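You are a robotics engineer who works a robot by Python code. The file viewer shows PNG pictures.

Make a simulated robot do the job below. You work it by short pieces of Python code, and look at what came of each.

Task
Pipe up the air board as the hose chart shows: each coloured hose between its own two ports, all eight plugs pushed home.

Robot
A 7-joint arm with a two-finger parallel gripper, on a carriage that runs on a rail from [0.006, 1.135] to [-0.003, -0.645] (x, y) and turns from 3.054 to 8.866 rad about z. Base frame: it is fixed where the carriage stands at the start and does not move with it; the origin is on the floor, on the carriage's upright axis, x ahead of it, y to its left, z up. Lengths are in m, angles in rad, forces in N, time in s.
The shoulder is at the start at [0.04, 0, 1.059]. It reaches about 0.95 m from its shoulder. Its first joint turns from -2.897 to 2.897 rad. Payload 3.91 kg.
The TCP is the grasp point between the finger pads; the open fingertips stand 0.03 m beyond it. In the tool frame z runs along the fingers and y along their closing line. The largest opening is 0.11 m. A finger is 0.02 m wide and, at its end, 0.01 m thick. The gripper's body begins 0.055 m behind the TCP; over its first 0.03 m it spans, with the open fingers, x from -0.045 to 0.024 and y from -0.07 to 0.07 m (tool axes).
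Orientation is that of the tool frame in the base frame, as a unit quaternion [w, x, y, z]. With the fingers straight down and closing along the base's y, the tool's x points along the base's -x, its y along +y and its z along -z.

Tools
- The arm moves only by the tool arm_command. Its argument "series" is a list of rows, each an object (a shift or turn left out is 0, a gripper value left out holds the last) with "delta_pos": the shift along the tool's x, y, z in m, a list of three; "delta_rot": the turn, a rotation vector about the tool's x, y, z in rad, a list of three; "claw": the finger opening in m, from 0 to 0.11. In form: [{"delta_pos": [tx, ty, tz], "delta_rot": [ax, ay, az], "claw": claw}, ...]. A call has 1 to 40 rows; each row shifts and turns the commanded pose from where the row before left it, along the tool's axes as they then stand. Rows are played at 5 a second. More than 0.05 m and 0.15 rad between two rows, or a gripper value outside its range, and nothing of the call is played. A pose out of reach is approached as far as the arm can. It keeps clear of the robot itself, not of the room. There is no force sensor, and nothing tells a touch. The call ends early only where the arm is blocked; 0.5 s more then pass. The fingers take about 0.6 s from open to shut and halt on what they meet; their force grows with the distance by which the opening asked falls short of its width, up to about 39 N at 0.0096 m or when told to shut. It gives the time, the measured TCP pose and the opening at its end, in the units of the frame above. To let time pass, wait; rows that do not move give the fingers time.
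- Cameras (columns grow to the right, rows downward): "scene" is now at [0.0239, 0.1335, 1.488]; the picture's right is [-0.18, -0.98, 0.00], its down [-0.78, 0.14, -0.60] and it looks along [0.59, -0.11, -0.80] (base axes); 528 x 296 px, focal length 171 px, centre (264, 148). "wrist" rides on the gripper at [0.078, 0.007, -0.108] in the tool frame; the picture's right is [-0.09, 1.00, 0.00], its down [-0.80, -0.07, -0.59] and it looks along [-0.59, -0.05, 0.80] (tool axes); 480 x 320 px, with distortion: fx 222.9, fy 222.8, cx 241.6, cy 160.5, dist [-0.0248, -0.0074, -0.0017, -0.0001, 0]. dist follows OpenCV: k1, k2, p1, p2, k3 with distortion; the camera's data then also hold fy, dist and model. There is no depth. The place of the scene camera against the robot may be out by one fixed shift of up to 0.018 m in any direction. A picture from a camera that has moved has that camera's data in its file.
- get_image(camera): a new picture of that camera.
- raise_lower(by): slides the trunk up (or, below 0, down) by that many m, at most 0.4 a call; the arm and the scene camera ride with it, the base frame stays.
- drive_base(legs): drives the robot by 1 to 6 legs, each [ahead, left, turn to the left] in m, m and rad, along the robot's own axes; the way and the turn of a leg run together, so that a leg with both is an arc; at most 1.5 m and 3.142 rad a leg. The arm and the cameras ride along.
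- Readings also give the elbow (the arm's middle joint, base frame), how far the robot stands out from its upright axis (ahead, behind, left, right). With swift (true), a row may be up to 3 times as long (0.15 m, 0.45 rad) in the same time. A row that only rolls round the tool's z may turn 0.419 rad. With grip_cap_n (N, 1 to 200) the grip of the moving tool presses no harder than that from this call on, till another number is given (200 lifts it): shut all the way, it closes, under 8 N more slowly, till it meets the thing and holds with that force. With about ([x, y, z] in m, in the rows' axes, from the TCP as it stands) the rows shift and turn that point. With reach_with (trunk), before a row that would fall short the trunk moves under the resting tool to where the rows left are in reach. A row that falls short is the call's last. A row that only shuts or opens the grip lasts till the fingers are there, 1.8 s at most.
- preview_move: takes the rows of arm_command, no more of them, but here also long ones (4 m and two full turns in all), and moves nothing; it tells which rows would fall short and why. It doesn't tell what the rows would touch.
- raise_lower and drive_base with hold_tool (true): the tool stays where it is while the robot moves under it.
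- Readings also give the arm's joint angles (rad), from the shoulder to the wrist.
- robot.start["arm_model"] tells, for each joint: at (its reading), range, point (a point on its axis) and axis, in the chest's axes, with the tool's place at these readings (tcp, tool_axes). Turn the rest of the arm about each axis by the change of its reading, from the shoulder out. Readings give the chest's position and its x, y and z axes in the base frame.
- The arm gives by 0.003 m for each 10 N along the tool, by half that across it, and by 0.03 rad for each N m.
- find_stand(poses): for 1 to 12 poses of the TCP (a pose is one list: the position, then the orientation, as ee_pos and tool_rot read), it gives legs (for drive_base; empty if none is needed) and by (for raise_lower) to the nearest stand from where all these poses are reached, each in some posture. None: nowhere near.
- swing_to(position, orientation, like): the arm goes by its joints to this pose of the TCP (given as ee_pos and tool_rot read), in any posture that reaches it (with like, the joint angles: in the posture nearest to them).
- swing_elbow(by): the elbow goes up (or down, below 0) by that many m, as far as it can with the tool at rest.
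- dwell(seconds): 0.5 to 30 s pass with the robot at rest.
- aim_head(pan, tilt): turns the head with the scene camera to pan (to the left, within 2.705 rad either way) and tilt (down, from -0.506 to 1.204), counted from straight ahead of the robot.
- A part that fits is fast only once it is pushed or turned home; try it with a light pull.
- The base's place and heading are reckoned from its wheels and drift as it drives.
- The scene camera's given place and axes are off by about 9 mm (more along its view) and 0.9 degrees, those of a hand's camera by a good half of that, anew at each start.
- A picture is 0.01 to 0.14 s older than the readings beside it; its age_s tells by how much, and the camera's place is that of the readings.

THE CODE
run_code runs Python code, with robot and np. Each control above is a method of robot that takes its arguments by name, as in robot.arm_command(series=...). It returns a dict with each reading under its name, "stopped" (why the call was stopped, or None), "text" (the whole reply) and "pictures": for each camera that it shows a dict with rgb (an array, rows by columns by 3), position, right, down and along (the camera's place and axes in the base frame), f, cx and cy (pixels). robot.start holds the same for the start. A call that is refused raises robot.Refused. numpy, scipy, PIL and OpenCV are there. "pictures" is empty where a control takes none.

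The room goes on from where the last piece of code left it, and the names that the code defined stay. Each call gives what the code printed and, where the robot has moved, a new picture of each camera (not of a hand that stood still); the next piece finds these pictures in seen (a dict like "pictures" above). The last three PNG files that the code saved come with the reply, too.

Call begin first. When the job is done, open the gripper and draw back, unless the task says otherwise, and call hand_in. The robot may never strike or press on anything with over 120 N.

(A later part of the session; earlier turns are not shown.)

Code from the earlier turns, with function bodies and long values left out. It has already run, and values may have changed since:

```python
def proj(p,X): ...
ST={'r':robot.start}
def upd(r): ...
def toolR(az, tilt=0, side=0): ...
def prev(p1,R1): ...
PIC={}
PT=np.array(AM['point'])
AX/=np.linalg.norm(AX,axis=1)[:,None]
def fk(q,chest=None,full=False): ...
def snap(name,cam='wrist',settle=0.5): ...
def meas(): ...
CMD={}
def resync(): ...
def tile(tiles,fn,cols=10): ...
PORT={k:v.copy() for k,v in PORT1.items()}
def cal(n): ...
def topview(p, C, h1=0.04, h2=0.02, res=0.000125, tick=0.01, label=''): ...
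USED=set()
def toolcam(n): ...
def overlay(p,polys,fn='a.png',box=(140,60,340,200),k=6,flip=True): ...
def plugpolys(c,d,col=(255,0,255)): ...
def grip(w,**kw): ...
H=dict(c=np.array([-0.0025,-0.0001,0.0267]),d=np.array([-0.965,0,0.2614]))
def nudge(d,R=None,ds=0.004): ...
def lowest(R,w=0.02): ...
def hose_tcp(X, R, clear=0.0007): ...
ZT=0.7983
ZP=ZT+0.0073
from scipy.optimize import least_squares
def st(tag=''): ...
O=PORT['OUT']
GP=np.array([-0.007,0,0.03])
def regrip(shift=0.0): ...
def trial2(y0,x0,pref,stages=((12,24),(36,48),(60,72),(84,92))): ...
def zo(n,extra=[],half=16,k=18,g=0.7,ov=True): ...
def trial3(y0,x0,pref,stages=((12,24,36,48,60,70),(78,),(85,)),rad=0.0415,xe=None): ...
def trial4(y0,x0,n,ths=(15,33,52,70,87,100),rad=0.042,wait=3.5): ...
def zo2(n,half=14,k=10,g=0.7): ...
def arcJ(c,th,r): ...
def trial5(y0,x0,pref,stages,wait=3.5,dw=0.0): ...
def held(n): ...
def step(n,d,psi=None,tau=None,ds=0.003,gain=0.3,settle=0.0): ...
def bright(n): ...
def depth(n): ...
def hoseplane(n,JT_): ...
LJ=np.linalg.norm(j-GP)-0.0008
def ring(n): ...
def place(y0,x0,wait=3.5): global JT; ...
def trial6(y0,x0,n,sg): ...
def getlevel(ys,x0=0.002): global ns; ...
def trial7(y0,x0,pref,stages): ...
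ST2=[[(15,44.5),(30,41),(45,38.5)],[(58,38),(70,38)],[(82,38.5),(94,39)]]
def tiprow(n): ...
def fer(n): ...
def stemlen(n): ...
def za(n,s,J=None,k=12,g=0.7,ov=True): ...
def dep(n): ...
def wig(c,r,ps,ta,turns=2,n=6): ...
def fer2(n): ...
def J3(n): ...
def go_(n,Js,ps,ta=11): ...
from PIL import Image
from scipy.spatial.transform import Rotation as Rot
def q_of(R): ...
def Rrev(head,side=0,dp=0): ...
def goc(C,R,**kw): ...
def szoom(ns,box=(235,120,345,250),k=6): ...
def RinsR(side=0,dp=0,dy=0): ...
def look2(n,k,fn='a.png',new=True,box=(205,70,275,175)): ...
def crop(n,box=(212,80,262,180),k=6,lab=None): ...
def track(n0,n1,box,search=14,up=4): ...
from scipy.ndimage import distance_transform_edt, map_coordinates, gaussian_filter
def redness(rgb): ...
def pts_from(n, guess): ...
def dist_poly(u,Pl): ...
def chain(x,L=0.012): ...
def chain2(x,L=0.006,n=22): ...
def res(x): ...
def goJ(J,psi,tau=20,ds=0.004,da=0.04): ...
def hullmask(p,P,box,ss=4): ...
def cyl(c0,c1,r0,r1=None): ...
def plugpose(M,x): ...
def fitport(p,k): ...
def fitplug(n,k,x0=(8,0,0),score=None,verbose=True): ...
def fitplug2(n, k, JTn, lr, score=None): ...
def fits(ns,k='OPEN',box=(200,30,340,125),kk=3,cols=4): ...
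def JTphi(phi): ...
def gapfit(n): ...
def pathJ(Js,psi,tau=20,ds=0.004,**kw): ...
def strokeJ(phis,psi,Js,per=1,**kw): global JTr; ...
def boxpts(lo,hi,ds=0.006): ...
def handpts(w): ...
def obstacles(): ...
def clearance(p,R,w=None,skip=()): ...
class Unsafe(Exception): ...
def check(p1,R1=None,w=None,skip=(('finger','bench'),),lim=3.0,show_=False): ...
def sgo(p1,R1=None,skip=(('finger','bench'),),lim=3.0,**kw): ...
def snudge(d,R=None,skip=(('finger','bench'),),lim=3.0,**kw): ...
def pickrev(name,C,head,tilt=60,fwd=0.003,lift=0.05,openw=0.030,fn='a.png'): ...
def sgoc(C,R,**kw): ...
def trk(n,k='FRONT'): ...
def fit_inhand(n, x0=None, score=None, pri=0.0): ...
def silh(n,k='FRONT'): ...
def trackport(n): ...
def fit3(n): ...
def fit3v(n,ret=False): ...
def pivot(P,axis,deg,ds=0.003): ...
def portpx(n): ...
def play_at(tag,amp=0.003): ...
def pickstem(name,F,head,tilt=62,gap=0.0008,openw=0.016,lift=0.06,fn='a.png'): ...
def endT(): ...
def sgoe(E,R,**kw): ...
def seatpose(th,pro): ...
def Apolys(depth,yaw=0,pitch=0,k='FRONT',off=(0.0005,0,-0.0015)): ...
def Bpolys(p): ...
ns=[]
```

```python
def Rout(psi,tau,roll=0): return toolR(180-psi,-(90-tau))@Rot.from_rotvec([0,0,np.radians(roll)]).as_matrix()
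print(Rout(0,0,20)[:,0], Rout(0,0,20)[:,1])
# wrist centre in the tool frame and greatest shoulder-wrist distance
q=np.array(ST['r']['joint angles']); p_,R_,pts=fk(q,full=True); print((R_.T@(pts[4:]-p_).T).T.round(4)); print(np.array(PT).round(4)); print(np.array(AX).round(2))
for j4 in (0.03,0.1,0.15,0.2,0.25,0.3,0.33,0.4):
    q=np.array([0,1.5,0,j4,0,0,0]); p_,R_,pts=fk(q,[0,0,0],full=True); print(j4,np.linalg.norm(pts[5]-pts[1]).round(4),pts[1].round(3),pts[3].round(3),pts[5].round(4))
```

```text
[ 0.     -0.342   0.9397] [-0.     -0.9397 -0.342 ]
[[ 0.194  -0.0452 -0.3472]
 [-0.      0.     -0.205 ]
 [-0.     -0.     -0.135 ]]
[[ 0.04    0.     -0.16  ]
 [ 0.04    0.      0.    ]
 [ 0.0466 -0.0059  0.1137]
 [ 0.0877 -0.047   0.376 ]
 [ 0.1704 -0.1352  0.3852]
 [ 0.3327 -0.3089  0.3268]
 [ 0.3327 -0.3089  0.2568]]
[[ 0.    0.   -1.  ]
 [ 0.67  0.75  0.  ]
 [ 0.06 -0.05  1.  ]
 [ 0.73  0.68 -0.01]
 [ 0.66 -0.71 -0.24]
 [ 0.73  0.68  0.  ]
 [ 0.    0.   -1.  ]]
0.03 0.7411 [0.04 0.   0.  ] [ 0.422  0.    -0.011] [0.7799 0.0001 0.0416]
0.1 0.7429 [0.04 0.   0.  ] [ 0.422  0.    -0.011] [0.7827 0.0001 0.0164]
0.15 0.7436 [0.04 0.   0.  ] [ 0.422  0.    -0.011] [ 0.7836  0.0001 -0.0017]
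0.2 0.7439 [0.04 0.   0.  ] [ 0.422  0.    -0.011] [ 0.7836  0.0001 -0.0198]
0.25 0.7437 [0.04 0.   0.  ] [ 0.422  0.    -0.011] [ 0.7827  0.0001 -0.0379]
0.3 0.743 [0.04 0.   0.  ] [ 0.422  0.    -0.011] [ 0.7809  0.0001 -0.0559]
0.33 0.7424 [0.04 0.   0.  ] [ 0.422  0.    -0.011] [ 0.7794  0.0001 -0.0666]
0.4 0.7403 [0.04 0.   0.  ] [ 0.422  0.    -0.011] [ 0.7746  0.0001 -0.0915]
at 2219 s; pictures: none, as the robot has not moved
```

```python
def forearm_clear(W,S,r=0.048):
    # straight line from wrist to shoulder, against the seated plugs
    out=[]
    for k in ('FRONT','REAR','INLET'):
        C=PORT[k]; t=(C[0]-S[0])/(W[0]-S[0]); P=S+t*(W-S); q=np.array([C[0],np.clip(P[1],C[1],C[1]+0.04),C[2]])
        out.append(np.linalg.norm(P-q)-r-0.005)
    return min(out)*1000
def study(Cpt,beta,pro,cands):
    for psi,tau,roll in cands:
        R=Rout(psi,tau,roll); b=np.array([np.sin(np.radians(beta)),0,np.cos(np.radians(beta))]); Et=np.array([-0.004,0,0.03])+pro*b
        T=Cpt-R@Et; W=T-0.205*R[:,2]; dx=0.7825-W[0]; T2=T+[dx,0,0]; W2=W+[dx,0,0]
        c=clearance(T2,R,0.005)[:2]; print((psi,tau,roll),'end x max %.1f'%((Cpt[0]+dx)*1000),'wrist',W2.round(3),c,'forearm %.0f'%forearm_clear(W2,np.array([0.04,W2[1],W2[2]+0.02])))
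cands=[(12,8,0),(13,8,0),(12,5,0),(10,8,15),(10,8,-15),(8,8,-25),(9,6,-25),(9,10,-20),(12,12,0),(10,14,-15)]
print('push home, parallel, 36'); study(O+[-0.007,0.0295,0],0,0.036,cands)
print('first push, 28 deg, 45'); study(O+[0,0.036,-0.008],28,0.045,cands)
print('first push, 10 deg, 45'); study(O+[0,0.036,-0.008],10,0.045,cands)
```

```text
push home, parallel, 36
(12, 8, 0) end x max 1044.5 wrist [ 0.782 -0.044  0.891] [(-3.4, 'body', 'cSUPPLY'), (3.8, 'body', 'cGRIP')] forearm 7
(13, 8, 0) end x max 1043.4 wrist [ 0.782 -0.04   0.891] [(-1.3, 'body', 'cSUPPLY'), (6.0, 'body', 'cGRIP')] forearm 10
(12, 5, 0) end x max 1046.2 wrist [ 0.782 -0.044  0.877] [(-3.5, 'body', 'cSUPPLY'), (3.9, 'body', 'cGRIP')] forearm -2
(10, 8, 15) end x max 1046.4 wrist [ 0.782 -0.054  0.891] [(-5.4, 'body', 'cSUPPLY'), (1.0, 'body', 'cGRIP')] forearm 1
(10, 8, -15) end x max 1046.1 wrist [ 0.782 -0.052  0.891] [(-0.2, 'body', 'cSUPPLY'), (4.1, 'body', 'valve')] forearm 2
(8, 8, -25) end x max 1047.5 wrist [ 0.782 -0.061  0.891] [(-0.4, 'body', 'valve'), (5.2, 'body', 'cSUPPLY')] forearm -3
(9, 6, -25) end x max 1048.1 wrist [ 0.782 -0.056  0.881] [(2.0, 'body', 'valve'), (2.4, 'body', 'cSUPPLY')] forearm -8
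(9, 10, -20) end x max 1045.2 wrist [ 0.782 -0.057  0.9  ] [(1.5, 'body', 'valve'), (6.0, 'body', 'cSUPPLY')] forearm 8
(12, 12, 0) end x max 1041.0 wrist [ 0.782 -0.045  0.909] [(0.1, 'body', 'cSUPPLY'), (3.4, 'body', 'cGRIP')] forearm 22
(10, 14, -15) end x max 1040.4 wrist [ 0.782 -0.053  0.919] [(3.8, 'body', 'valve'), (11.3, 'body', 'cSUPPLY')] forearm 26
first push, 28 deg, 45
(12, 8, 0) end x max 1050.9 wrist [ 0.782 -0.036  0.862] [(-1.3, 'body', 'bench'), (3.5, 'body', 'cSUPPLY')] forearm -2
(13, 8, 0) end x max 1049.9 wrist [ 0.782 -0.032  0.862] [(-1.3, 'body', 'bench'), (5.8, 'body', 'cSUPPLY')] forearm 2
(12, 5, 0) end x max 1051.7 wrist [ 0.782 -0.036  0.848] [(-8.1, 'body', 'bench'), (-1.3, 'wrist', 'bench')] forearm -6
(10, 8, 15) end x max 1051.9 wrist [ 0.782 -0.041  0.863] [(-5.6, 'body', 'bench'), (-0.7, 'body', 'cSUPPLY')] forearm -7
(10, 8, -15) end x max 1053.5 wrist [ 0.782 -0.05   0.863] [(-5.6, 'body', 'bench'), (-4.9, 'body', 'cSUPPLY')] forearm -15
(8, 8, -25) end x max 1055.1 wrist [ 0.782 -0.062  0.864] [(-6.3, 'body', 'cGRIP'), (-6.0, 'body', 'bench')] forearm -25
(9, 6, -25) end x max 1055.1 wrist [ 0.782 -0.058  0.854] [(-10.6, 'body', 'bench'), (-6.9, 'body', 'cSUPPLY')] forearm -25
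(9, 10, -20) end x max 1053.4 wrist [ 0.782 -0.056  0.873] [(-6.4, 'body', 'cGRIP'), (-6.1, 'body', 'cSUPPLY')] forearm -14
(12, 12, 0) end x max 1048.8 wrist [ 0.782 -0.037  0.882] [(3.7, 'body', 'cSUPPLY'), (8.1, 'body', 'bench')] forearm 6
(10, 14, -15) end x max 1049.7 wrist [ 0.782 -0.051  0.892] [(-5.6, 'body', 'cSUPPLY'), (-1.9, 'body', 'cGRIP')] forearm 4
first push, 10 deg, 45
(12, 8, 0) end x max 1053.6 wrist [ 0.782 -0.036  0.876] [(4.5, 'body', 'cSUPPLY'), (11.7, 'body', 'cGRIP')] forearm 4
(13, 8, 0) end x max 1052.5 wrist [ 0.782 -0.031  0.876] [(6.9, 'body', 'cSUPPLY'), (12.6, 'body', 'bench')] forearm 8
(12, 5, 0) end x max 1055.0 wrist [ 0.782 -0.035  0.862] [(4.5, 'body', 'cSUPPLY'), (5.5, 'body', 'bench')] forearm -2
(10, 8, 15) end x max 1055.2 wrist [ 0.782 -0.044  0.876] [(-2.0, 'body', 'cSUPPLY'), (6.0, 'body', 'cGRIP')] forearm -3
(10, 8, -15) end x max 1055.6 wrist [ 0.782 -0.046  0.876] [(-5.2, 'body', 'cSUPPLY'), (1.4, 'body', 'cGRIP')] forearm -4
(8, 8, -25) end x max 1057.1 wrist [ 0.782 -0.056  0.877] [(-3.8, 'body', 'cSUPPLY'), (2.3, 'body', 'cGRIP')] forearm -12
(9, 6, -25) end x max 1057.5 wrist [ 0.782 -0.051  0.867] [(-5.8, 'body', 'cSUPPLY'), (-1.1, 'body', 'cGRIP')] forearm -14
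(9, 10, -20) end x max 1055.0 wrist [ 0.782 -0.052  0.886] [(-3.2, 'body', 'cSUPPLY'), (4.3, 'body', 'cGRIP')] forearm -1
(12, 12, 0) end x max 1050.5 wrist [ 0.782 -0.036  0.896] [(4.5, 'body', 'cSUPPLY'), (11.1, 'body', 'cGRIP')] forearm 16
(10, 14, -15) end x max 1050.5 wrist [ 0.782 -0.047  0.905] [(0.1, 'body', 'cSUPPLY'), (9.6, 'body', 'cGRIP')] forearm 17
at 2219 s; pictures: none, as the robot has not moved
```

```python
H['c']=np.array([-0.006,-0.0002,0.043]); H['d']=-np.array([np.sin(-0.1),0,np.cos(0.1)])
for E,R_ in (([0.66,-0.02,0.90],toolR(360,10)),([0.70,0.0,0.91],toolR(330,15)),([0.70,0.01,0.91],toolR(280,10)),([0.73,0.02,0.92],toolR(220,-15)),([0.82,0.03,0.90],toolR(195,-55)),([0.93,0.028,0.86],toolR(180,-62))):
    t=prev(np.array(E)-R_@endT(),R_)
    if 'every row' not in t: print(t); break
    sgoe(E,R_,ds=0.02,da=0.12); print(ST['r']['joint angles'])
snap('b0'); snap('s0','scene')
tile([overlay(toolcam('b0'),plugpolys(H['c'],H['d']),None,box=(205,70,275,160),k=7,flip=False)],'b3.png',1)
```

```text
go err mm [-1.6  4.8 -0.7] deg [-0.04  0.2   0.03]
[0.206, 0.646, 0.412, 1.567, -0.36, 0.827, 0.337]
[-0.049, 0.698, 0.185, 1.412, -0.386, 0.867, 0.932]
[-0.175, 0.867, 0.03, 1.065, -0.211, 1.225, 1.67]
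[-0.077, 0.796, -0.03, 1.173, 0.22, 0.969, 2.4]
[0.307, 0.848, 0.538, 1.593, 0.459, -0.175, 2.257]
[-0.007, 1.119, 0.244, 1.127, 0.792, -0.286, 2.225]
at 2231 s; pictures: scene, wrist, b3.png
```

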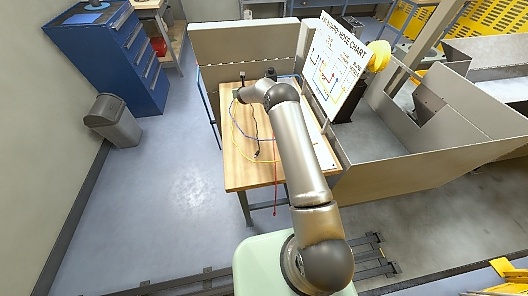

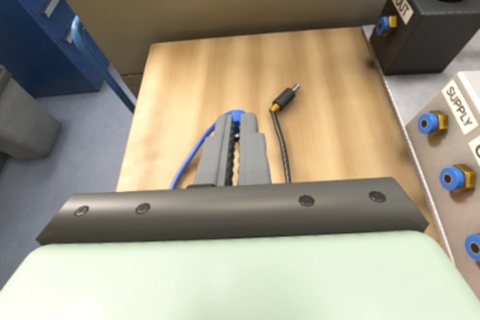

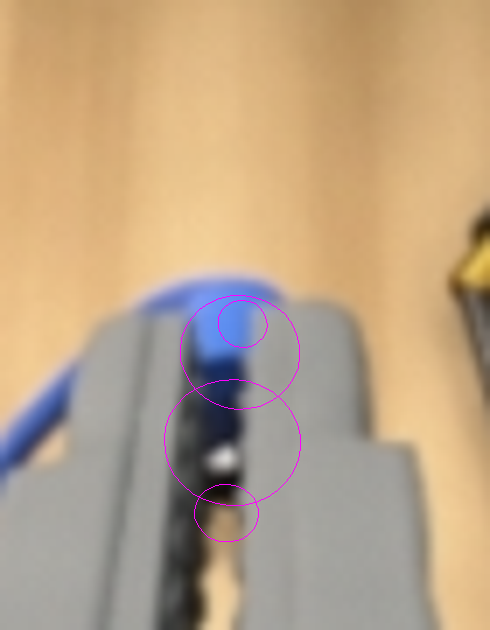

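```python
H['c']=np.array([-0.004,-0.0002,0.043]); R=toolR(180,-62)
sgoe([0.958,0.028,ZT+0.02],R,ds=0.012); sgoe([0.962,0.028,ZT+0.0045],R,ds=0.004); snap('b1'); st()
grip(0.0,grip_cap_n=2)
dz=CMD['p'][2]+lowest(R)-ZT; print('fingertip over bench',dz)
snudge([-0.007,0,-(dz-0.002)],ds=0.002); snap('b2'); st()
grip(0.016,grip_cap_n=200); snap('b3'); snudge([-0.012,0,0.004],ds=0.005); snudge([0,0,0.035],ds=0.012); snap('b4')
tile([topview(cal('b4'),[0.96,0.0,ZP],0.07,0.05,0.00015)],'b4.png',1)
```

```text
p [0.9064 0.0282 0.8397] lag mm [-0.2  0.2  0.3] rot [-0.06 -0.36  0.12] w 0.0043
fingertip over bench 0.018164845853738232
 p [0.9001 0.0284 0.824 ] lag mm [0.4 0.3 0.8] rot [-0.24 -0.01 -0.29] w 0.0059
at 2243 s; pictures: scene, wrist, b4.png
```

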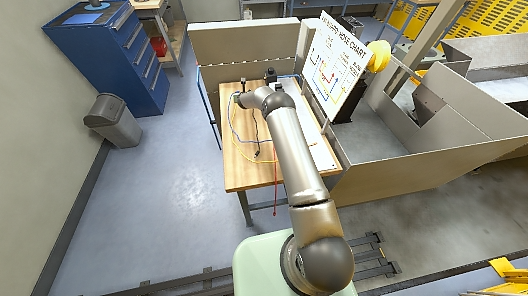

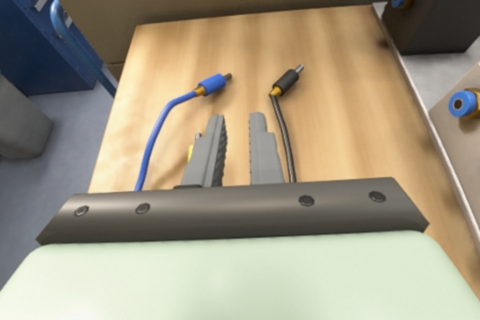

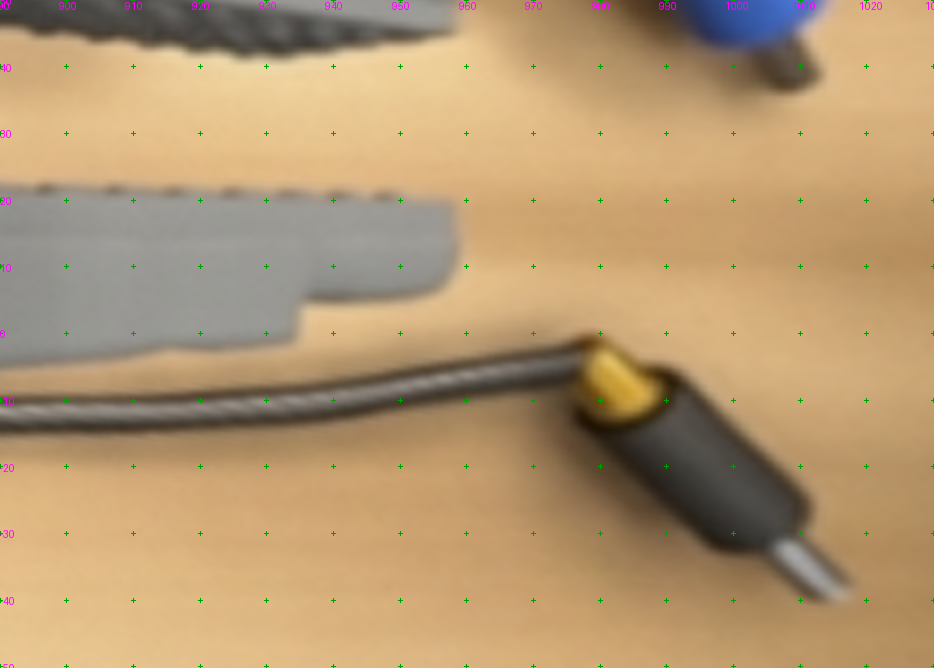

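```python
sgo([0.86,0.03,0.93],toolR(180,-55),claw=0.09); snap('b5')
tile([crop(n,box=(150,55,310,190),k=3) for n in ('b0','b1','b2','b3')]+[topview(cal('b5'),[0.95,0.03,0.802],0.12,0.10,0.0005,tick=0.02)],'b5.png',4)
```

```text
at 2245 s; pictures: scene, wrist, b5.png
```

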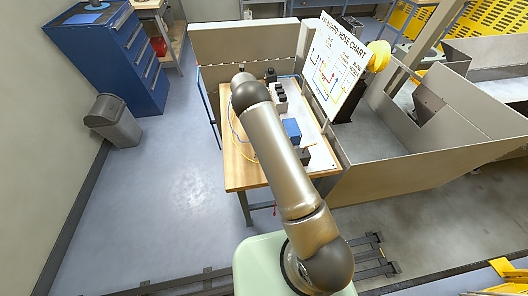

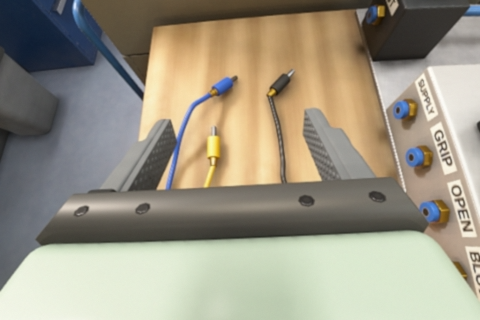

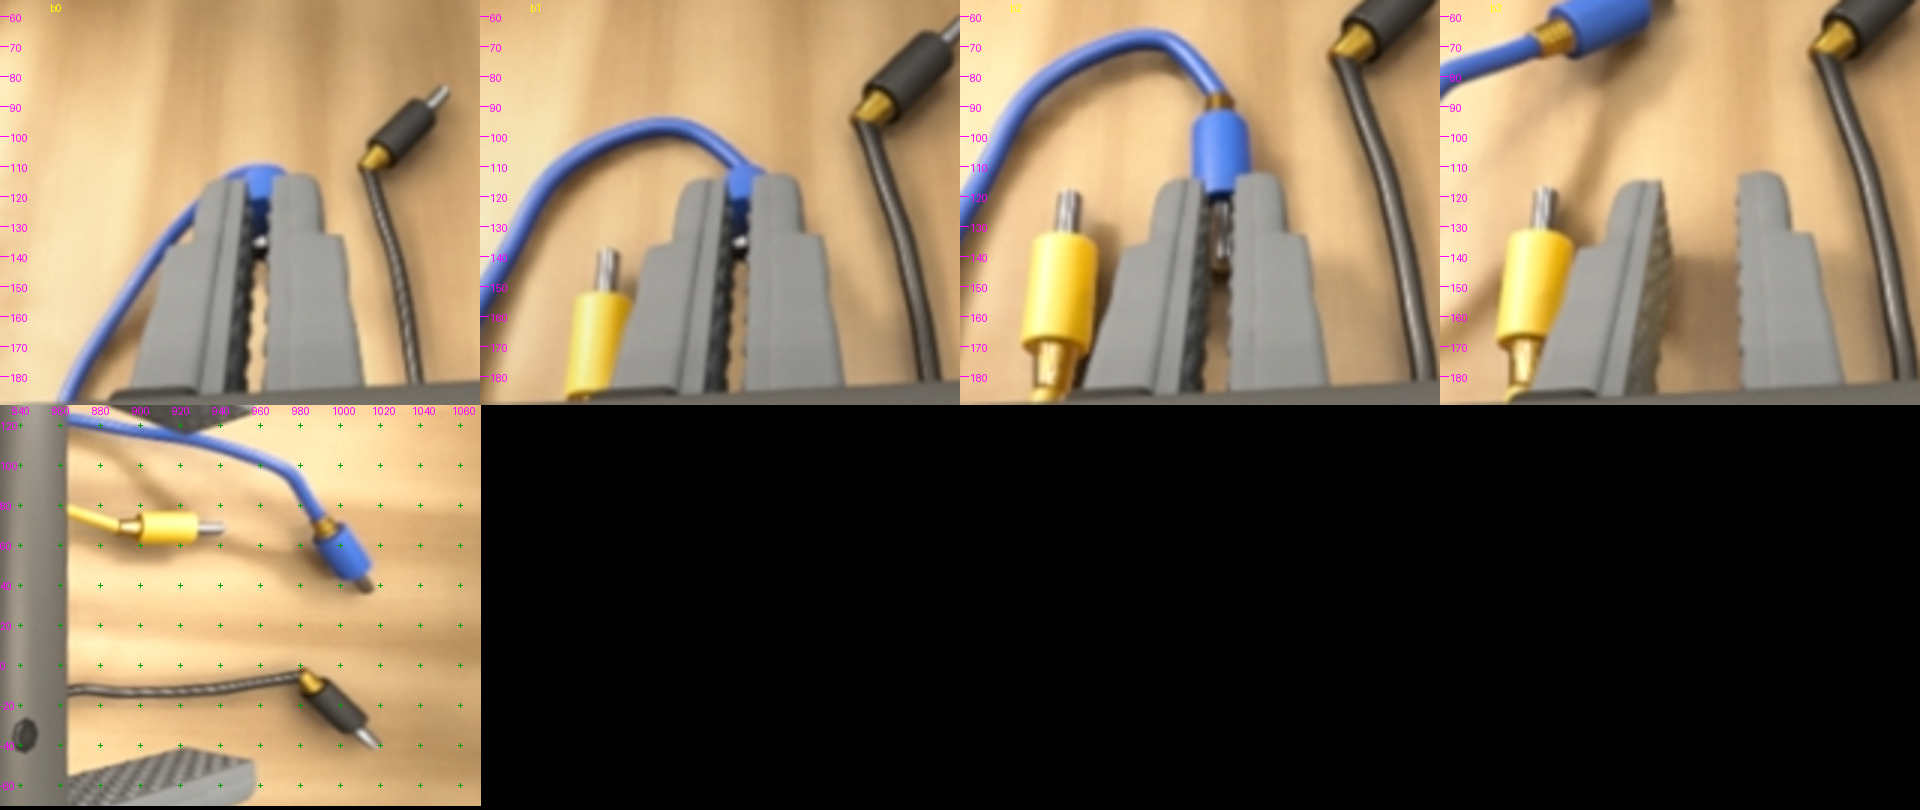

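```python
R=toolR(186,-62); X=np.array([0.9255,-0.0115,ZT]); T=hose_tcp(X,R,0.0003)
sgo(T+[-0.01,0,0.05],R,claw=0.014,ds=0.02); snap('k0'); sgo(T+[0,0,0.012],R,ds=0.01); snap('k1')
tile([topview(cal(n),[0.96,-0.015,0.8015],0.06,0.035,0.00015) for n in ('k0','k1')],'b6.png',2)
```

```text
at 2249 s; pictures: scene, wrist, b6.png
```

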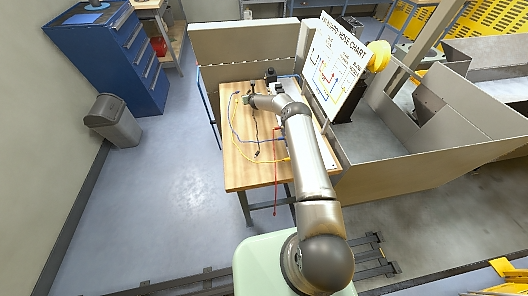

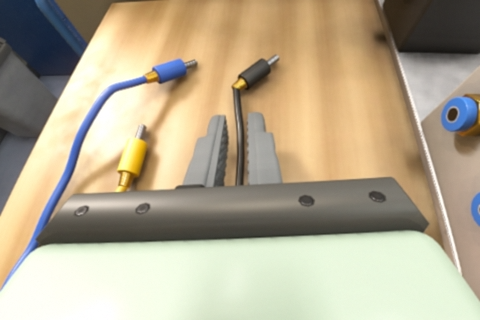

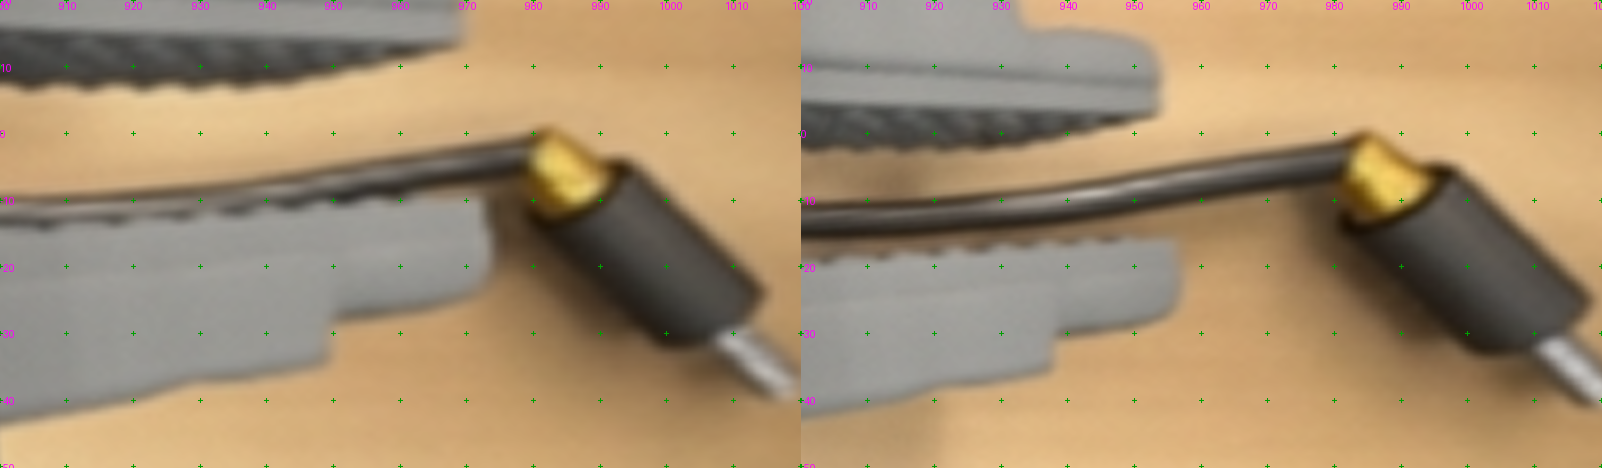

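```python
sgo(T+[0,0,0.003],R,ds=0.004); sgo(T,R,ds=0.002); grip(0.0,grip_cap_n=200); st()
snudge([0,0,0.03],ds=0.008); snap('k2'); 
Jp=np.array([0.96,0.0,0.90]); JT=np.array([0.0166,0.0019,0.0754])
def sJ(J,psi,tau,roll=0,**kw):
    R=Rout(psi,tau,roll); kw.setdefault('ds',0.012); kw.setdefault('da',0.08); return sgo(np.array(J)-R@JT,R,**kw)
sJ(Jp,0,25); snap('k3',settle=2.0)
ns=['k2','k3']
for i,ro in enumerate((-35,-70)):
    # roll about the hose's line, which is about level
    R0=Rout(0,25); Q=Rot.from_rotvec([np.radians(ro),0,0]).as_matrix(); R1=Q@R0
    sgo(Jp-R1@JT,R1,ds=0.012,da=0.08); n='k%d'%(4+i); snap(n,settle=2.0); ns.append(n); print(ST['r']['joint angles'])
tile([crop(n,box=(170,40,310,150),k=3) for n in ns],'b7.png',4)
```

```text
p [ 0.9042 -0.0144  0.8228] lag mm [ 0.3 -0.3  1. ] rot [-0.01  0.12  0.15] w 0.0046
[-0.113, 1.148, 0.138, 1.08, 0.995, -0.55, 1.599]
[-0.251, 1.262, -0.037, 0.981, 1.026, -0.77, 1.171]
at 2268 s; pictures: scene, wrist, b7.png
```

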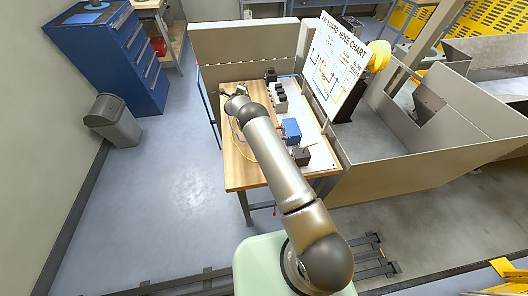

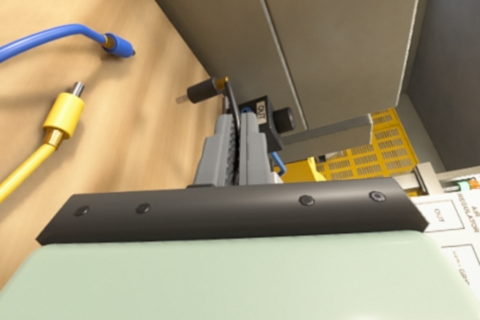

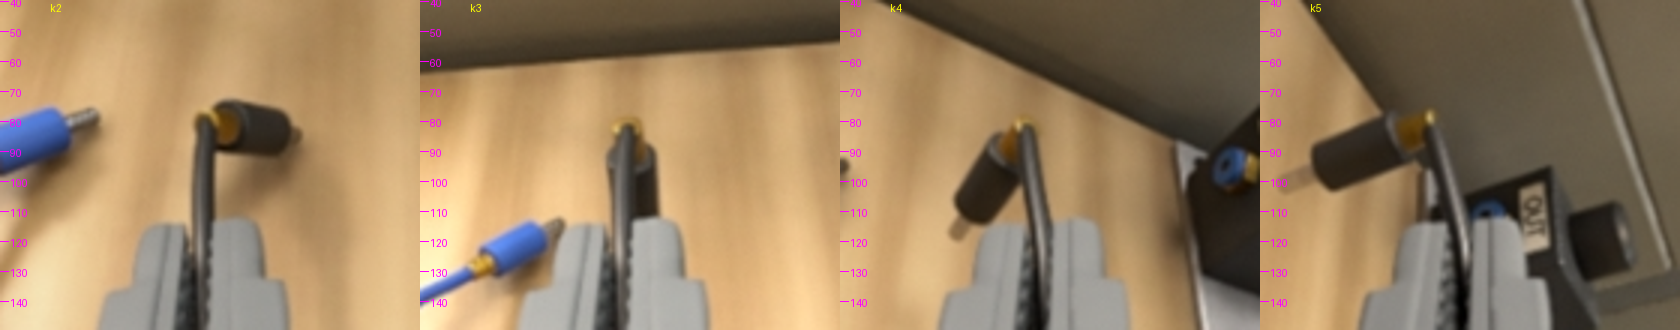

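```python
sJ(Jp,0,25); sJ([0.955,-0.065,0.865],6,28); snap('k6',settle=2.0)
sJ([0.955,-0.058,0.847],4,28,ds=0.004); sJ([0.955,-0.04,0.825],2,28,ds=0.005)
R=toolR(180,-62); T=hose_tcp(np.array([0.902,-0.03,ZT]),R,0.0005); sgo(T+[0,0,0.004],R,ds=0.005); sgo(T,R,ds=0.003); snap('k7')
grip(0.014); snudge([-0.005,0,0.05],ds=0.012)
sgo([0.84,0.085,0.92],toolR(172,-55),claw=0.07); snap('k8')
sgo([0.80,0.06,0.92],toolR(205,-50)); snap('k9')
tile([Image.fromarray(PIC[n]['rgb']).crop((100,20,380,200)).resize((840,540),Image.BICUBIC) for n in ('k8','k9')],'b8.png',2)
```

```text
at 2288 s; pictures: scene, wrist, b8.png
```

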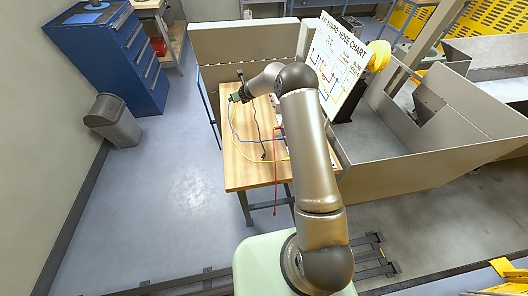

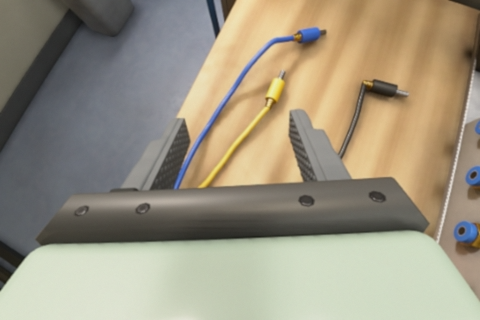

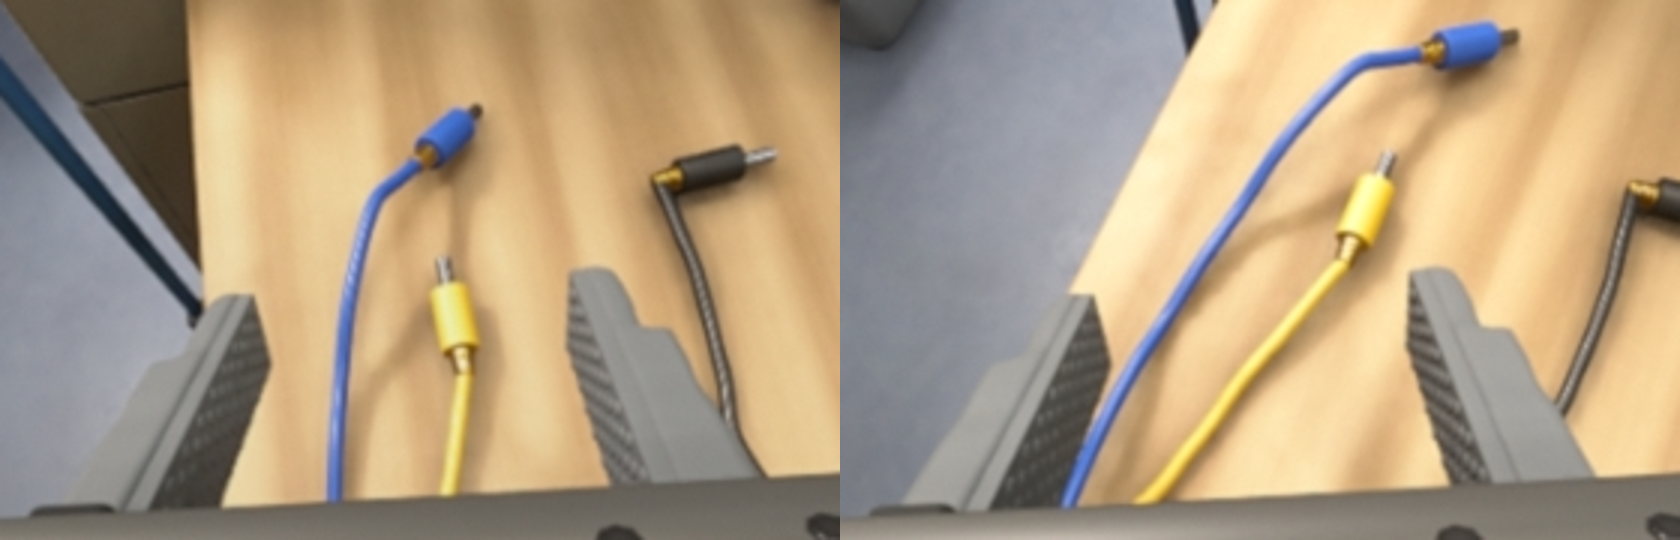

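```python
def blueness(rgb):
    a=rgb.astype(float); return np.clip((a[...,2]-a[...,0])/(a[...,2]+a[...,0]+20),0,1)
def ridge(n,guess,fun,w=6):
    m=gaussian_filter(fun(PIC[n]['rgb']),0.9); g=np.array(guess,float)
    s=np.r_[0,np.cumsum(np.linalg.norm(np.diff(g,axis=0),axis=1))]; ss=np.arange(0,s[-1],2.0)
    P=np.c_[np.interp(ss,s,g[:,0]),np.interp(ss,s,g[:,1])]; Tn=np.gradient(gaussian_filter(P,(2,0),mode='nearest'),axis=0); Tn/=np.linalg.norm(Tn,axis=1)[:,None]; N=np.c_[-Tn[:,1],Tn[:,0]]
    o=np.arange(-w,w+.01,0.25); out=[]
    for p_,n_ in zip(P,N):
        v=map_coordinates(m,[p_[1]+o*n_[1],p_[0]+o*n_[0]],order=1); v=np.clip(v-0.4*v.max(),0,None)
        out.append(p_+n_*(v*o).sum()/max(v.sum(),1e-9))
    return np.array(out)
G={'k8':[(100+x/3,20+y/3) for x,y in[(416,166),(380,195),(360,250),(345,340),(335,490)]],
   'k9':[(100+(x-840)/3,20+y/3) for x,y in[(1420,54),(1368,62),(1320,100),(1250,195),(1150,345),(1072,495)]],
   'k5':[(104,40),(90,33),(74,28),(50,34),(25,44),(4,54)],
   'k1':[(144,79),(128,83),(109,91),(92,113),(76,145),(58,190)]}
C2={n:ridge(n,g,blueness) for n,g in G.items()}; CP={n:cal(n) for n in G}; names=list(G)
def chain3(x,L):
    P=[x[:3]]
    for a,b in x[3:15].reshape(-1,2): P.append(P[-1]+L*np.array([np.cos(a)*np.cos(b),np.sin(a)*np.cos(b),np.sin(b)]))
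    return np.array(P)
for L in (0.022,0.025,0.028,0.031):
    def res(x):
        P=chain3(x,L); o=[]
        for k,n in enumerate(names):
            sh_=x[15+2*k:17+2*k]; Pf=np.concatenate([np.linspace(P[i],P[i+1],4)[:-1] for i in range(6)]+[P[-1:]]); uv=proj(CP[n],Pf)+sh_; o+=list((uv[0]-C2[n][0])*0.7)+list(sh_/1.0)
            o+=[dist_poly(u,uv) for u in C2[n][1:48]]
        a=x[3:15].reshape(-1,2); return np.r_[o,np.diff(a,axis=0).ravel()*1.0]
    x0=np.r_[0.965,0.07,0.83,np.c_[np.radians([120,160,165,170,172,175]),[0.4,0,-0.1,-0.2,-0.2,-0.2]].ravel(),np.zeros(8)]
    rr=least_squares(res,x0); P=chain3(rr.x,L); print(L,round(rr.cost,1),np.degrees(rr.x[3:15].reshape(-1,2)).round(0).T.tolist()); print((P*1000).round(1).tolist())
    if L==0.025: HB=P
tile([overlay(CP[n],[(HB,(255,0,0))]+[([p_],(255,255,0)) for p_ in HB],None,box=b,k=4,flip=False) for n,b in zip(names,((190,40,290,160),(230,20,340,140),(20,10,150,130),(70,50,210,170)))],'b9.png',4)
```

```text
0.022 11.4 [[128.0, 154.0, 159.0, 158.0, 166.0, 165.0], [14.0, -3.0, -13.0, -24.0, -17.0, -16.0]]
[[973.1, 70.2, 822.1], [960.1, 87.0, 827.6], [940.3, 96.6, 826.5], [920.4, 104.5, 821.7], [901.7, 112.1, 812.8], [881.3, 117.3, 806.5], [860.9, 122.8, 800.3]]
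0.025 8.7 [[131.0, 155.0, 159.0, 161.0, 167.0, 167.0], [16.0, -6.0, -14.0, -24.0, -11.0, -11.0]]
[[974.4, 70.0, 821.2], [958.5, 88.0, 828.1], [936.0, 98.5, 825.6], [913.3, 107.3, 819.7], [891.8, 114.7, 809.4], [867.9, 120.2, 804.6], [844.0, 125.8, 799.8]]
0.028 10.1 [[135.0, 156.0, 159.0, 163.0, 165.0, 165.0], [18.0, -7.0, -15.0, -23.0, -21.0, -21.0]]
[[976.6, 69.7, 819.5], [957.9, 88.7, 828.1], [932.5, 100.0, 824.6], [907.1, 109.5, 817.5], [882.5, 117.1, 806.6], [857.3, 124.1, 796.6], [832.0, 131.1, 786.7]]
0.031 15.9 [[138.0, 156.0, 160.0, 164.0, 164.0, 164.0], [20.0, -9.0, -16.0, -24.0, -24.0, -24.0]]
[[978.7, 69.5, 817.9], [957.1, 89.1, 828.3], [929.1, 101.5, 823.6], [901.0, 111.5, 815.1], [873.9, 119.6, 802.4], [846.7, 127.6, 789.8], [819.6, 135.6, 777.1]]
at 2288 s; pictures: b9.png
```

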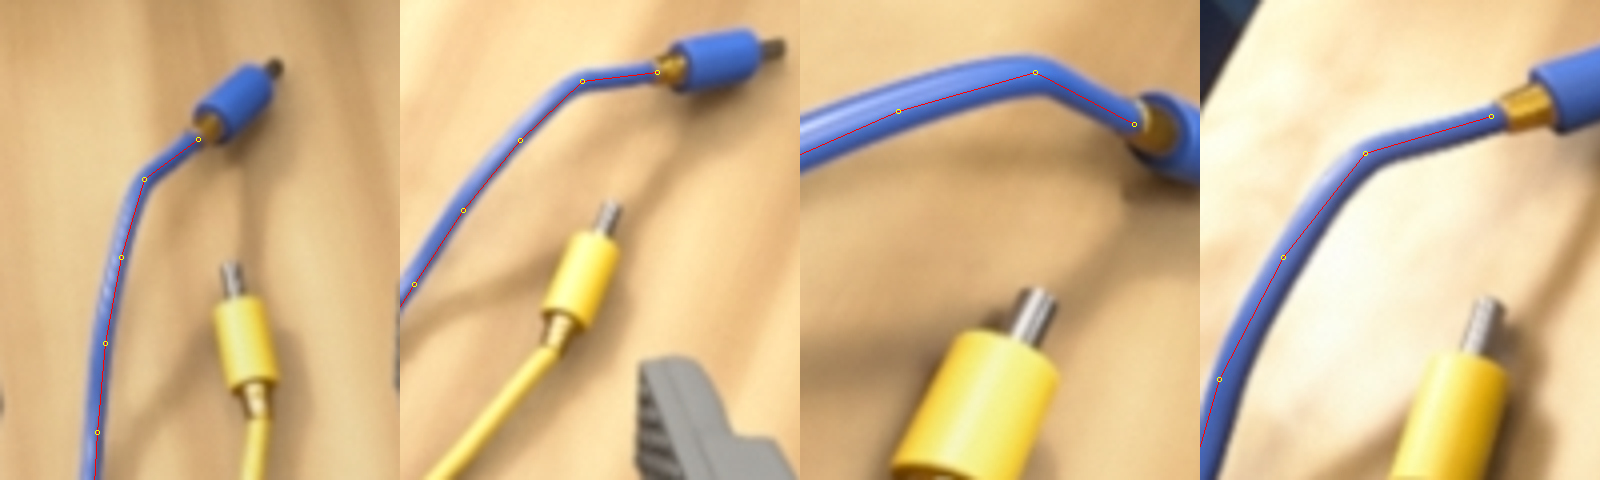

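```python
d2=(HB[1]-HB[2])/0.025; X=HB[2]+0.0055*d2; print(X)
Rg=Rout(23,17); Tg=X-Rg@np.array([0.0,0,0.03]); print(clearance(Tg,Rg,0.02)[:2]); print(prev(Tg+[0,0,0.03],Rg))
sgo(Tg+[-0.01,0.004,0.05],Rg,claw=0.022,ds=0.02,da=0.1); sgo(Tg+[0,0,0.018],Rg,ds=0.01); snap('g0')
sgo(Tg,Rg,ds=0.004); snap('g1')
tile([overlay(cal(n),[(HB,(255,0,0))]+[([p_],(255,255,0)) for p_ in HB],None,box=(195,50,315,190),k=5,flip=False) for n in ('g0','g1')],'c1.png',2)
```

```text
[0.9409 0.0962 0.8262]
[(9.7, 'body', 'bench'), (18.3, 'finger', 'bench')]
every row is in reach
go err mm [-2.8  1.1  9.7] deg [ 0.14 -0.09  0.13]
go err mm [-5.7 -0.5 18.8] deg [ 0.1  -0.16  0.14]
at 2293 s; pictures: scene, wrist, c1.png
```

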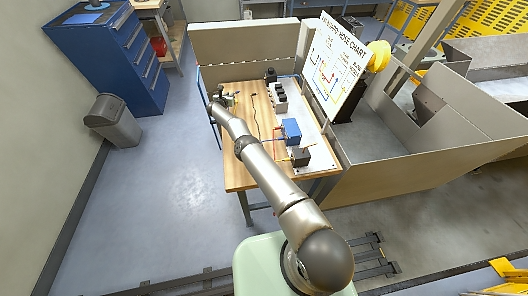

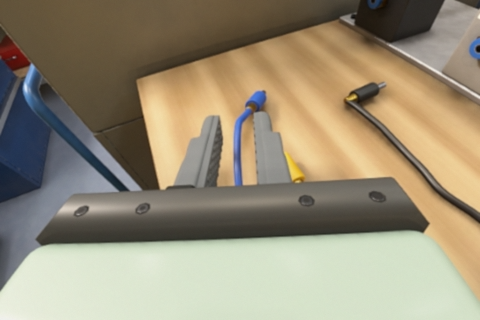

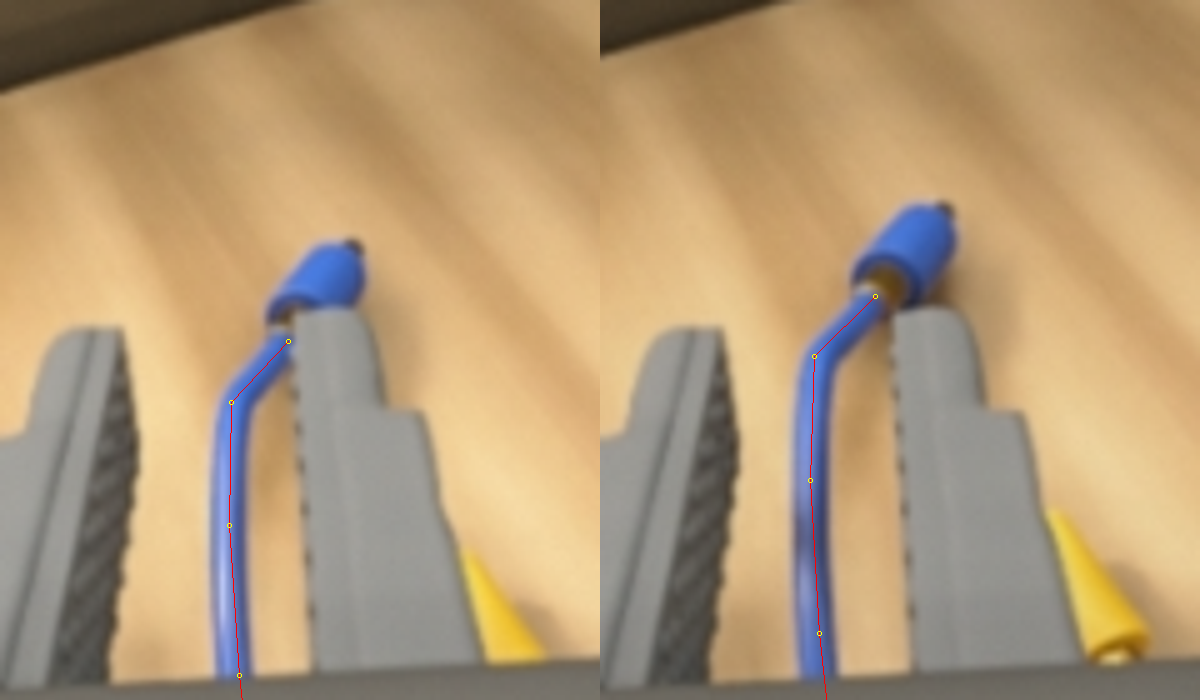

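```python
resync(); nudge([-0.008,0.003,0.012],ds=0.006)
r=upd(robot.raise_lower(by=-0.10,hold_tool=True)); resync(); print(r['stopped'],r['chest position'],r['elbow'],r['joint angles'])
sgo(Tg+[0,0,0.012],Rg,ds=0.008); sgo(Tg,Rg,ds=0.004,quiet=False); snap('g1')
tile([overlay(cal(n),[(HB,(255,0,0))]+[([p_],(255,255,0)) for p_ in HB],None,box=(195,50,315,190),k=5,flip=False) for n in ('g1',)],'c2.png',2)
```

```text
None [-0.0008, -0.0613, 0.9509] [0.4085, 0.0182, 1.0065] [-0.141, 1.354, 0.695, 0.661, 1.009, -0.92, 1.724]
go err mm [-0.6  1.1 -0.1] deg [-0.22  0.23 -0.16]
at 2299 s; pictures: scene, wrist, c2.png
```

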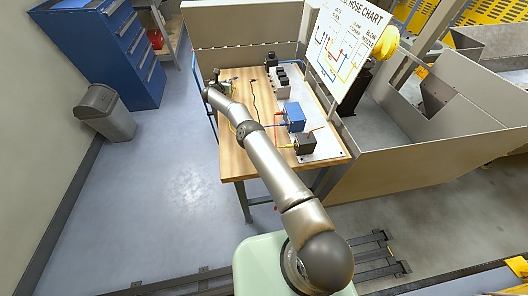

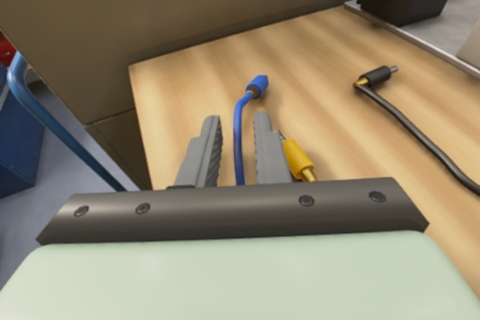

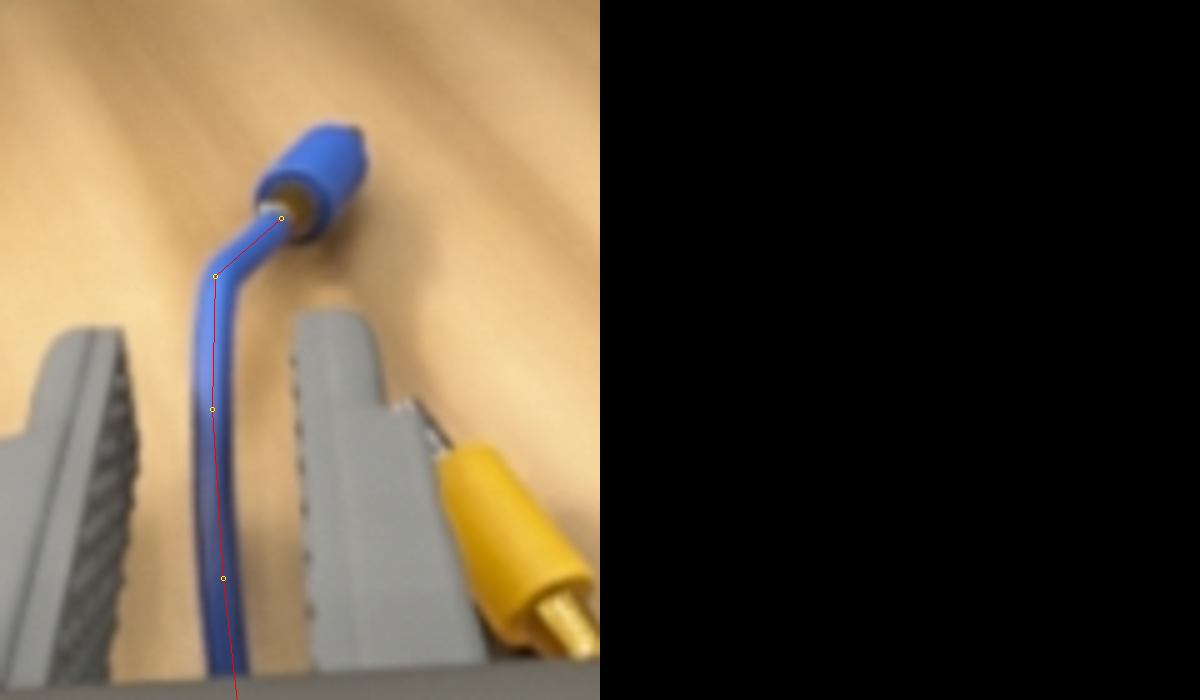

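```python
grip(0.0,grip_cap_n=200); snap('g2'); st()
snudge([0,0,0.02],ds=0.005); snap('g3'); snudge([-0.01,0,0.04],ds=0.008); snap('g4',settle=2.0)
tile([crop(n,box=(205,60,295,150),k=6) for n in ('g2','g3','g4')],'c3.png',3)
```

```text
p [0.9141 0.1077 0.8337] lag mm [-0.3  0.  -1.2] rot [-0.14  0.2  -0.14] w 0.0048
at 2307 s; pictures: scene, wrist, c3.png
```

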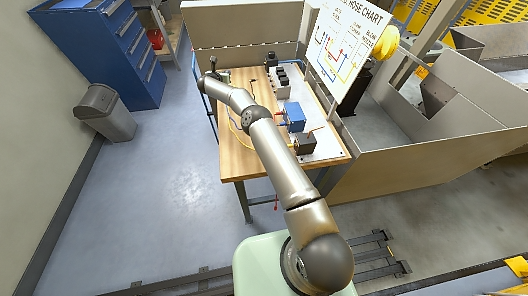

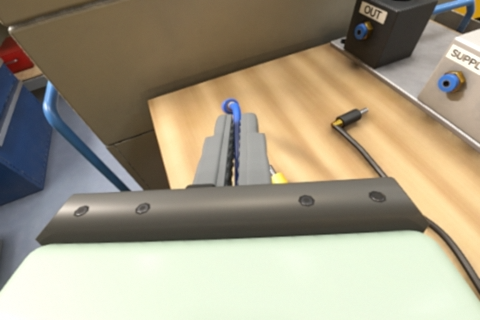

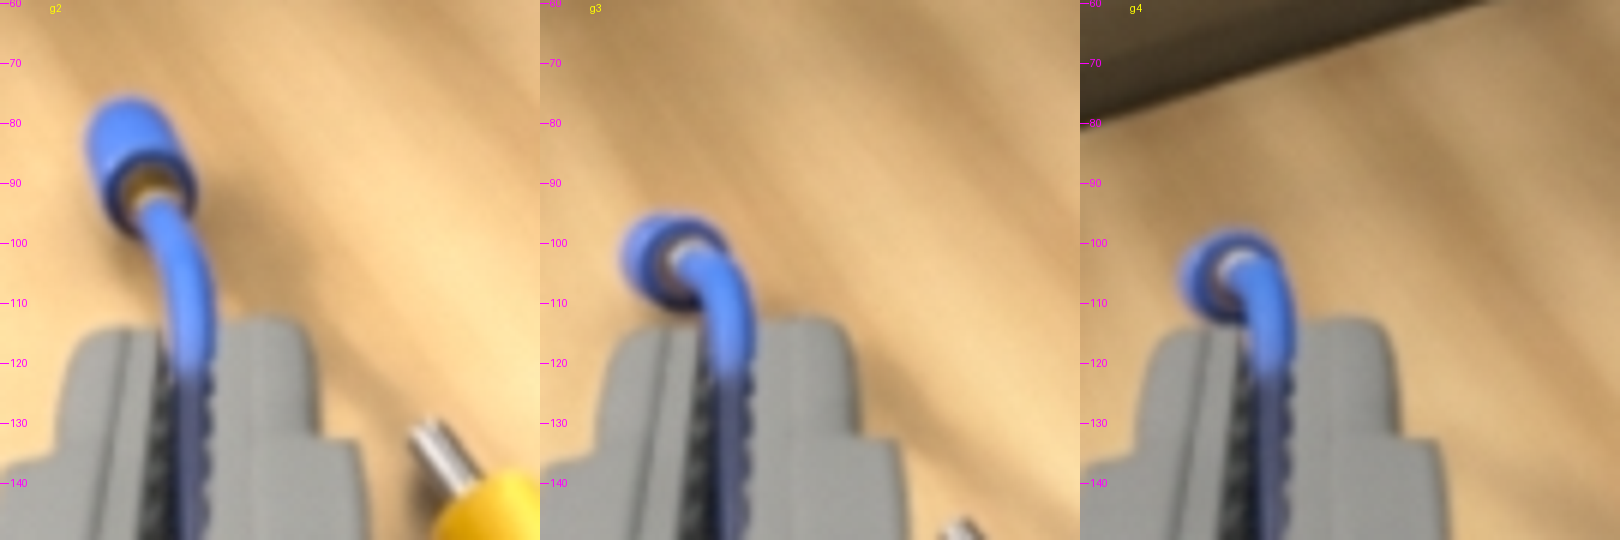

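```python
FT=np.array([0,0,0.03])
def sF(F,R,**kw):
    kw.setdefault('ds',0.015); kw.setdefault('da',0.1); return sgo(np.array(F)-R@FT,R,**kw)
sF([0.88,0.07,0.93],Rout(10,25,-30)); 
r=upd(robot.raise_lower(by=0.08,hold_tool=True)); resync()
R=toolR(-90,0,55); print(prev(np.array([0.80,0.05,0.92])-R@FT,R))
sF([0.80,0.05,0.92],R); snap('g5',settle=1.0); print(ST['r']['joint angles'])
sF([0.74,0.04,0.90],toolR(-90,0,40)); snap('g6',settle=1.0); snap('s0','scene')
tile([crop(n,box=(190,70,290,170),k=5) for n in ('g5','g6')],'c4.png',3)
```

```text
every row is in reach
[0.07, 0.801, 0.386, 1.56, 1.063, -0.372, 0.428]
at 2317 s; pictures: scene, wrist, c4.png
```

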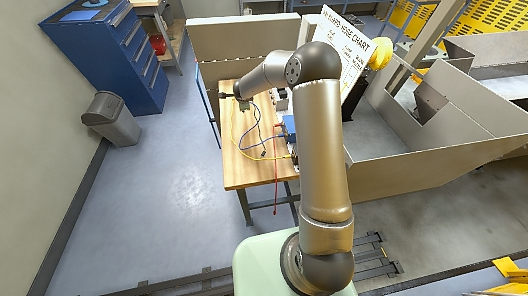

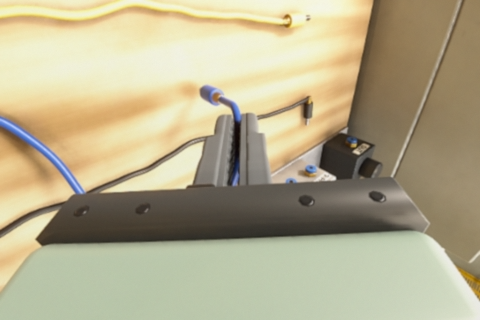

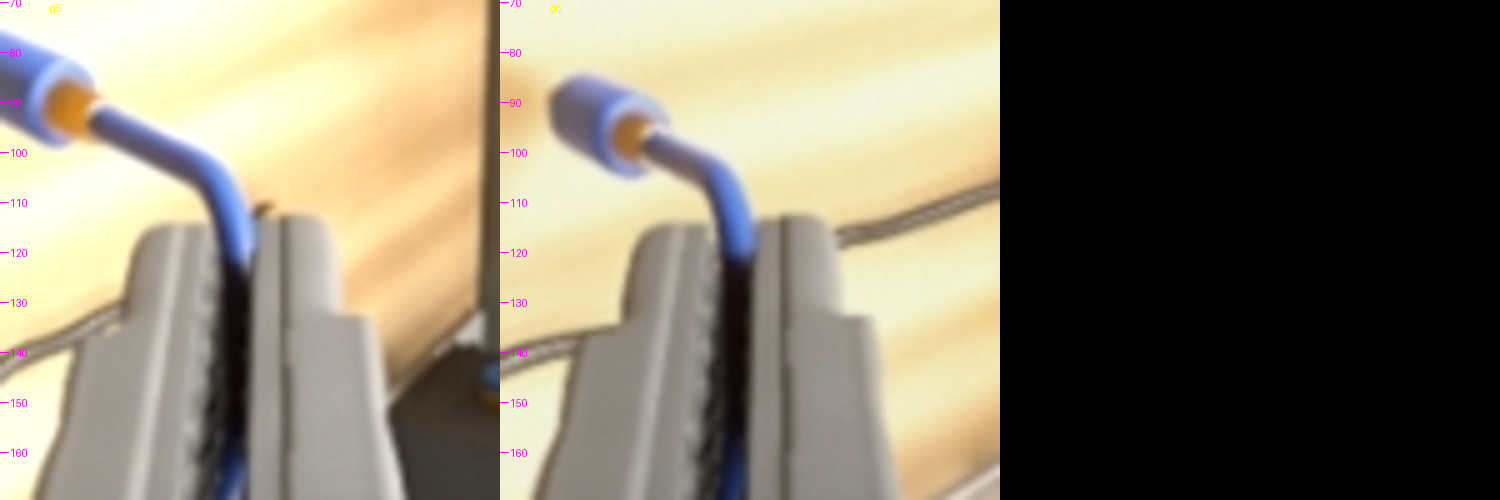

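```python
ns=[]
for i,side in enumerate((40,15,0,15,40,65,85)):
    F=[0.72+0.0012*side,0.03,0.91]; sF(F,toolR(-90,0,side)); n='q%d'%i; snap(n,settle=2.0); ns.append(n)
snap('q7',settle=10.0); ns.append('q7')
ims=[]
for n in ns:
    p=cal(n); J1=p['t']+p['Rt']@np.array([0.006,-0.002,0.048])
    ims.append(overlay(p,[([J1,J1+[0,0,-0.077]],(255,0,0))]+[([J1+[0,0,-s]],(255,255,0)) for s in (0,0.025,0.035,0.061,0.077)],None,box=(140,40,280,140),k=3,flip=False))
tile(ims,'c5.png',4)
```

```text
at 2352 s; pictures: scene, wrist, c5.png
```

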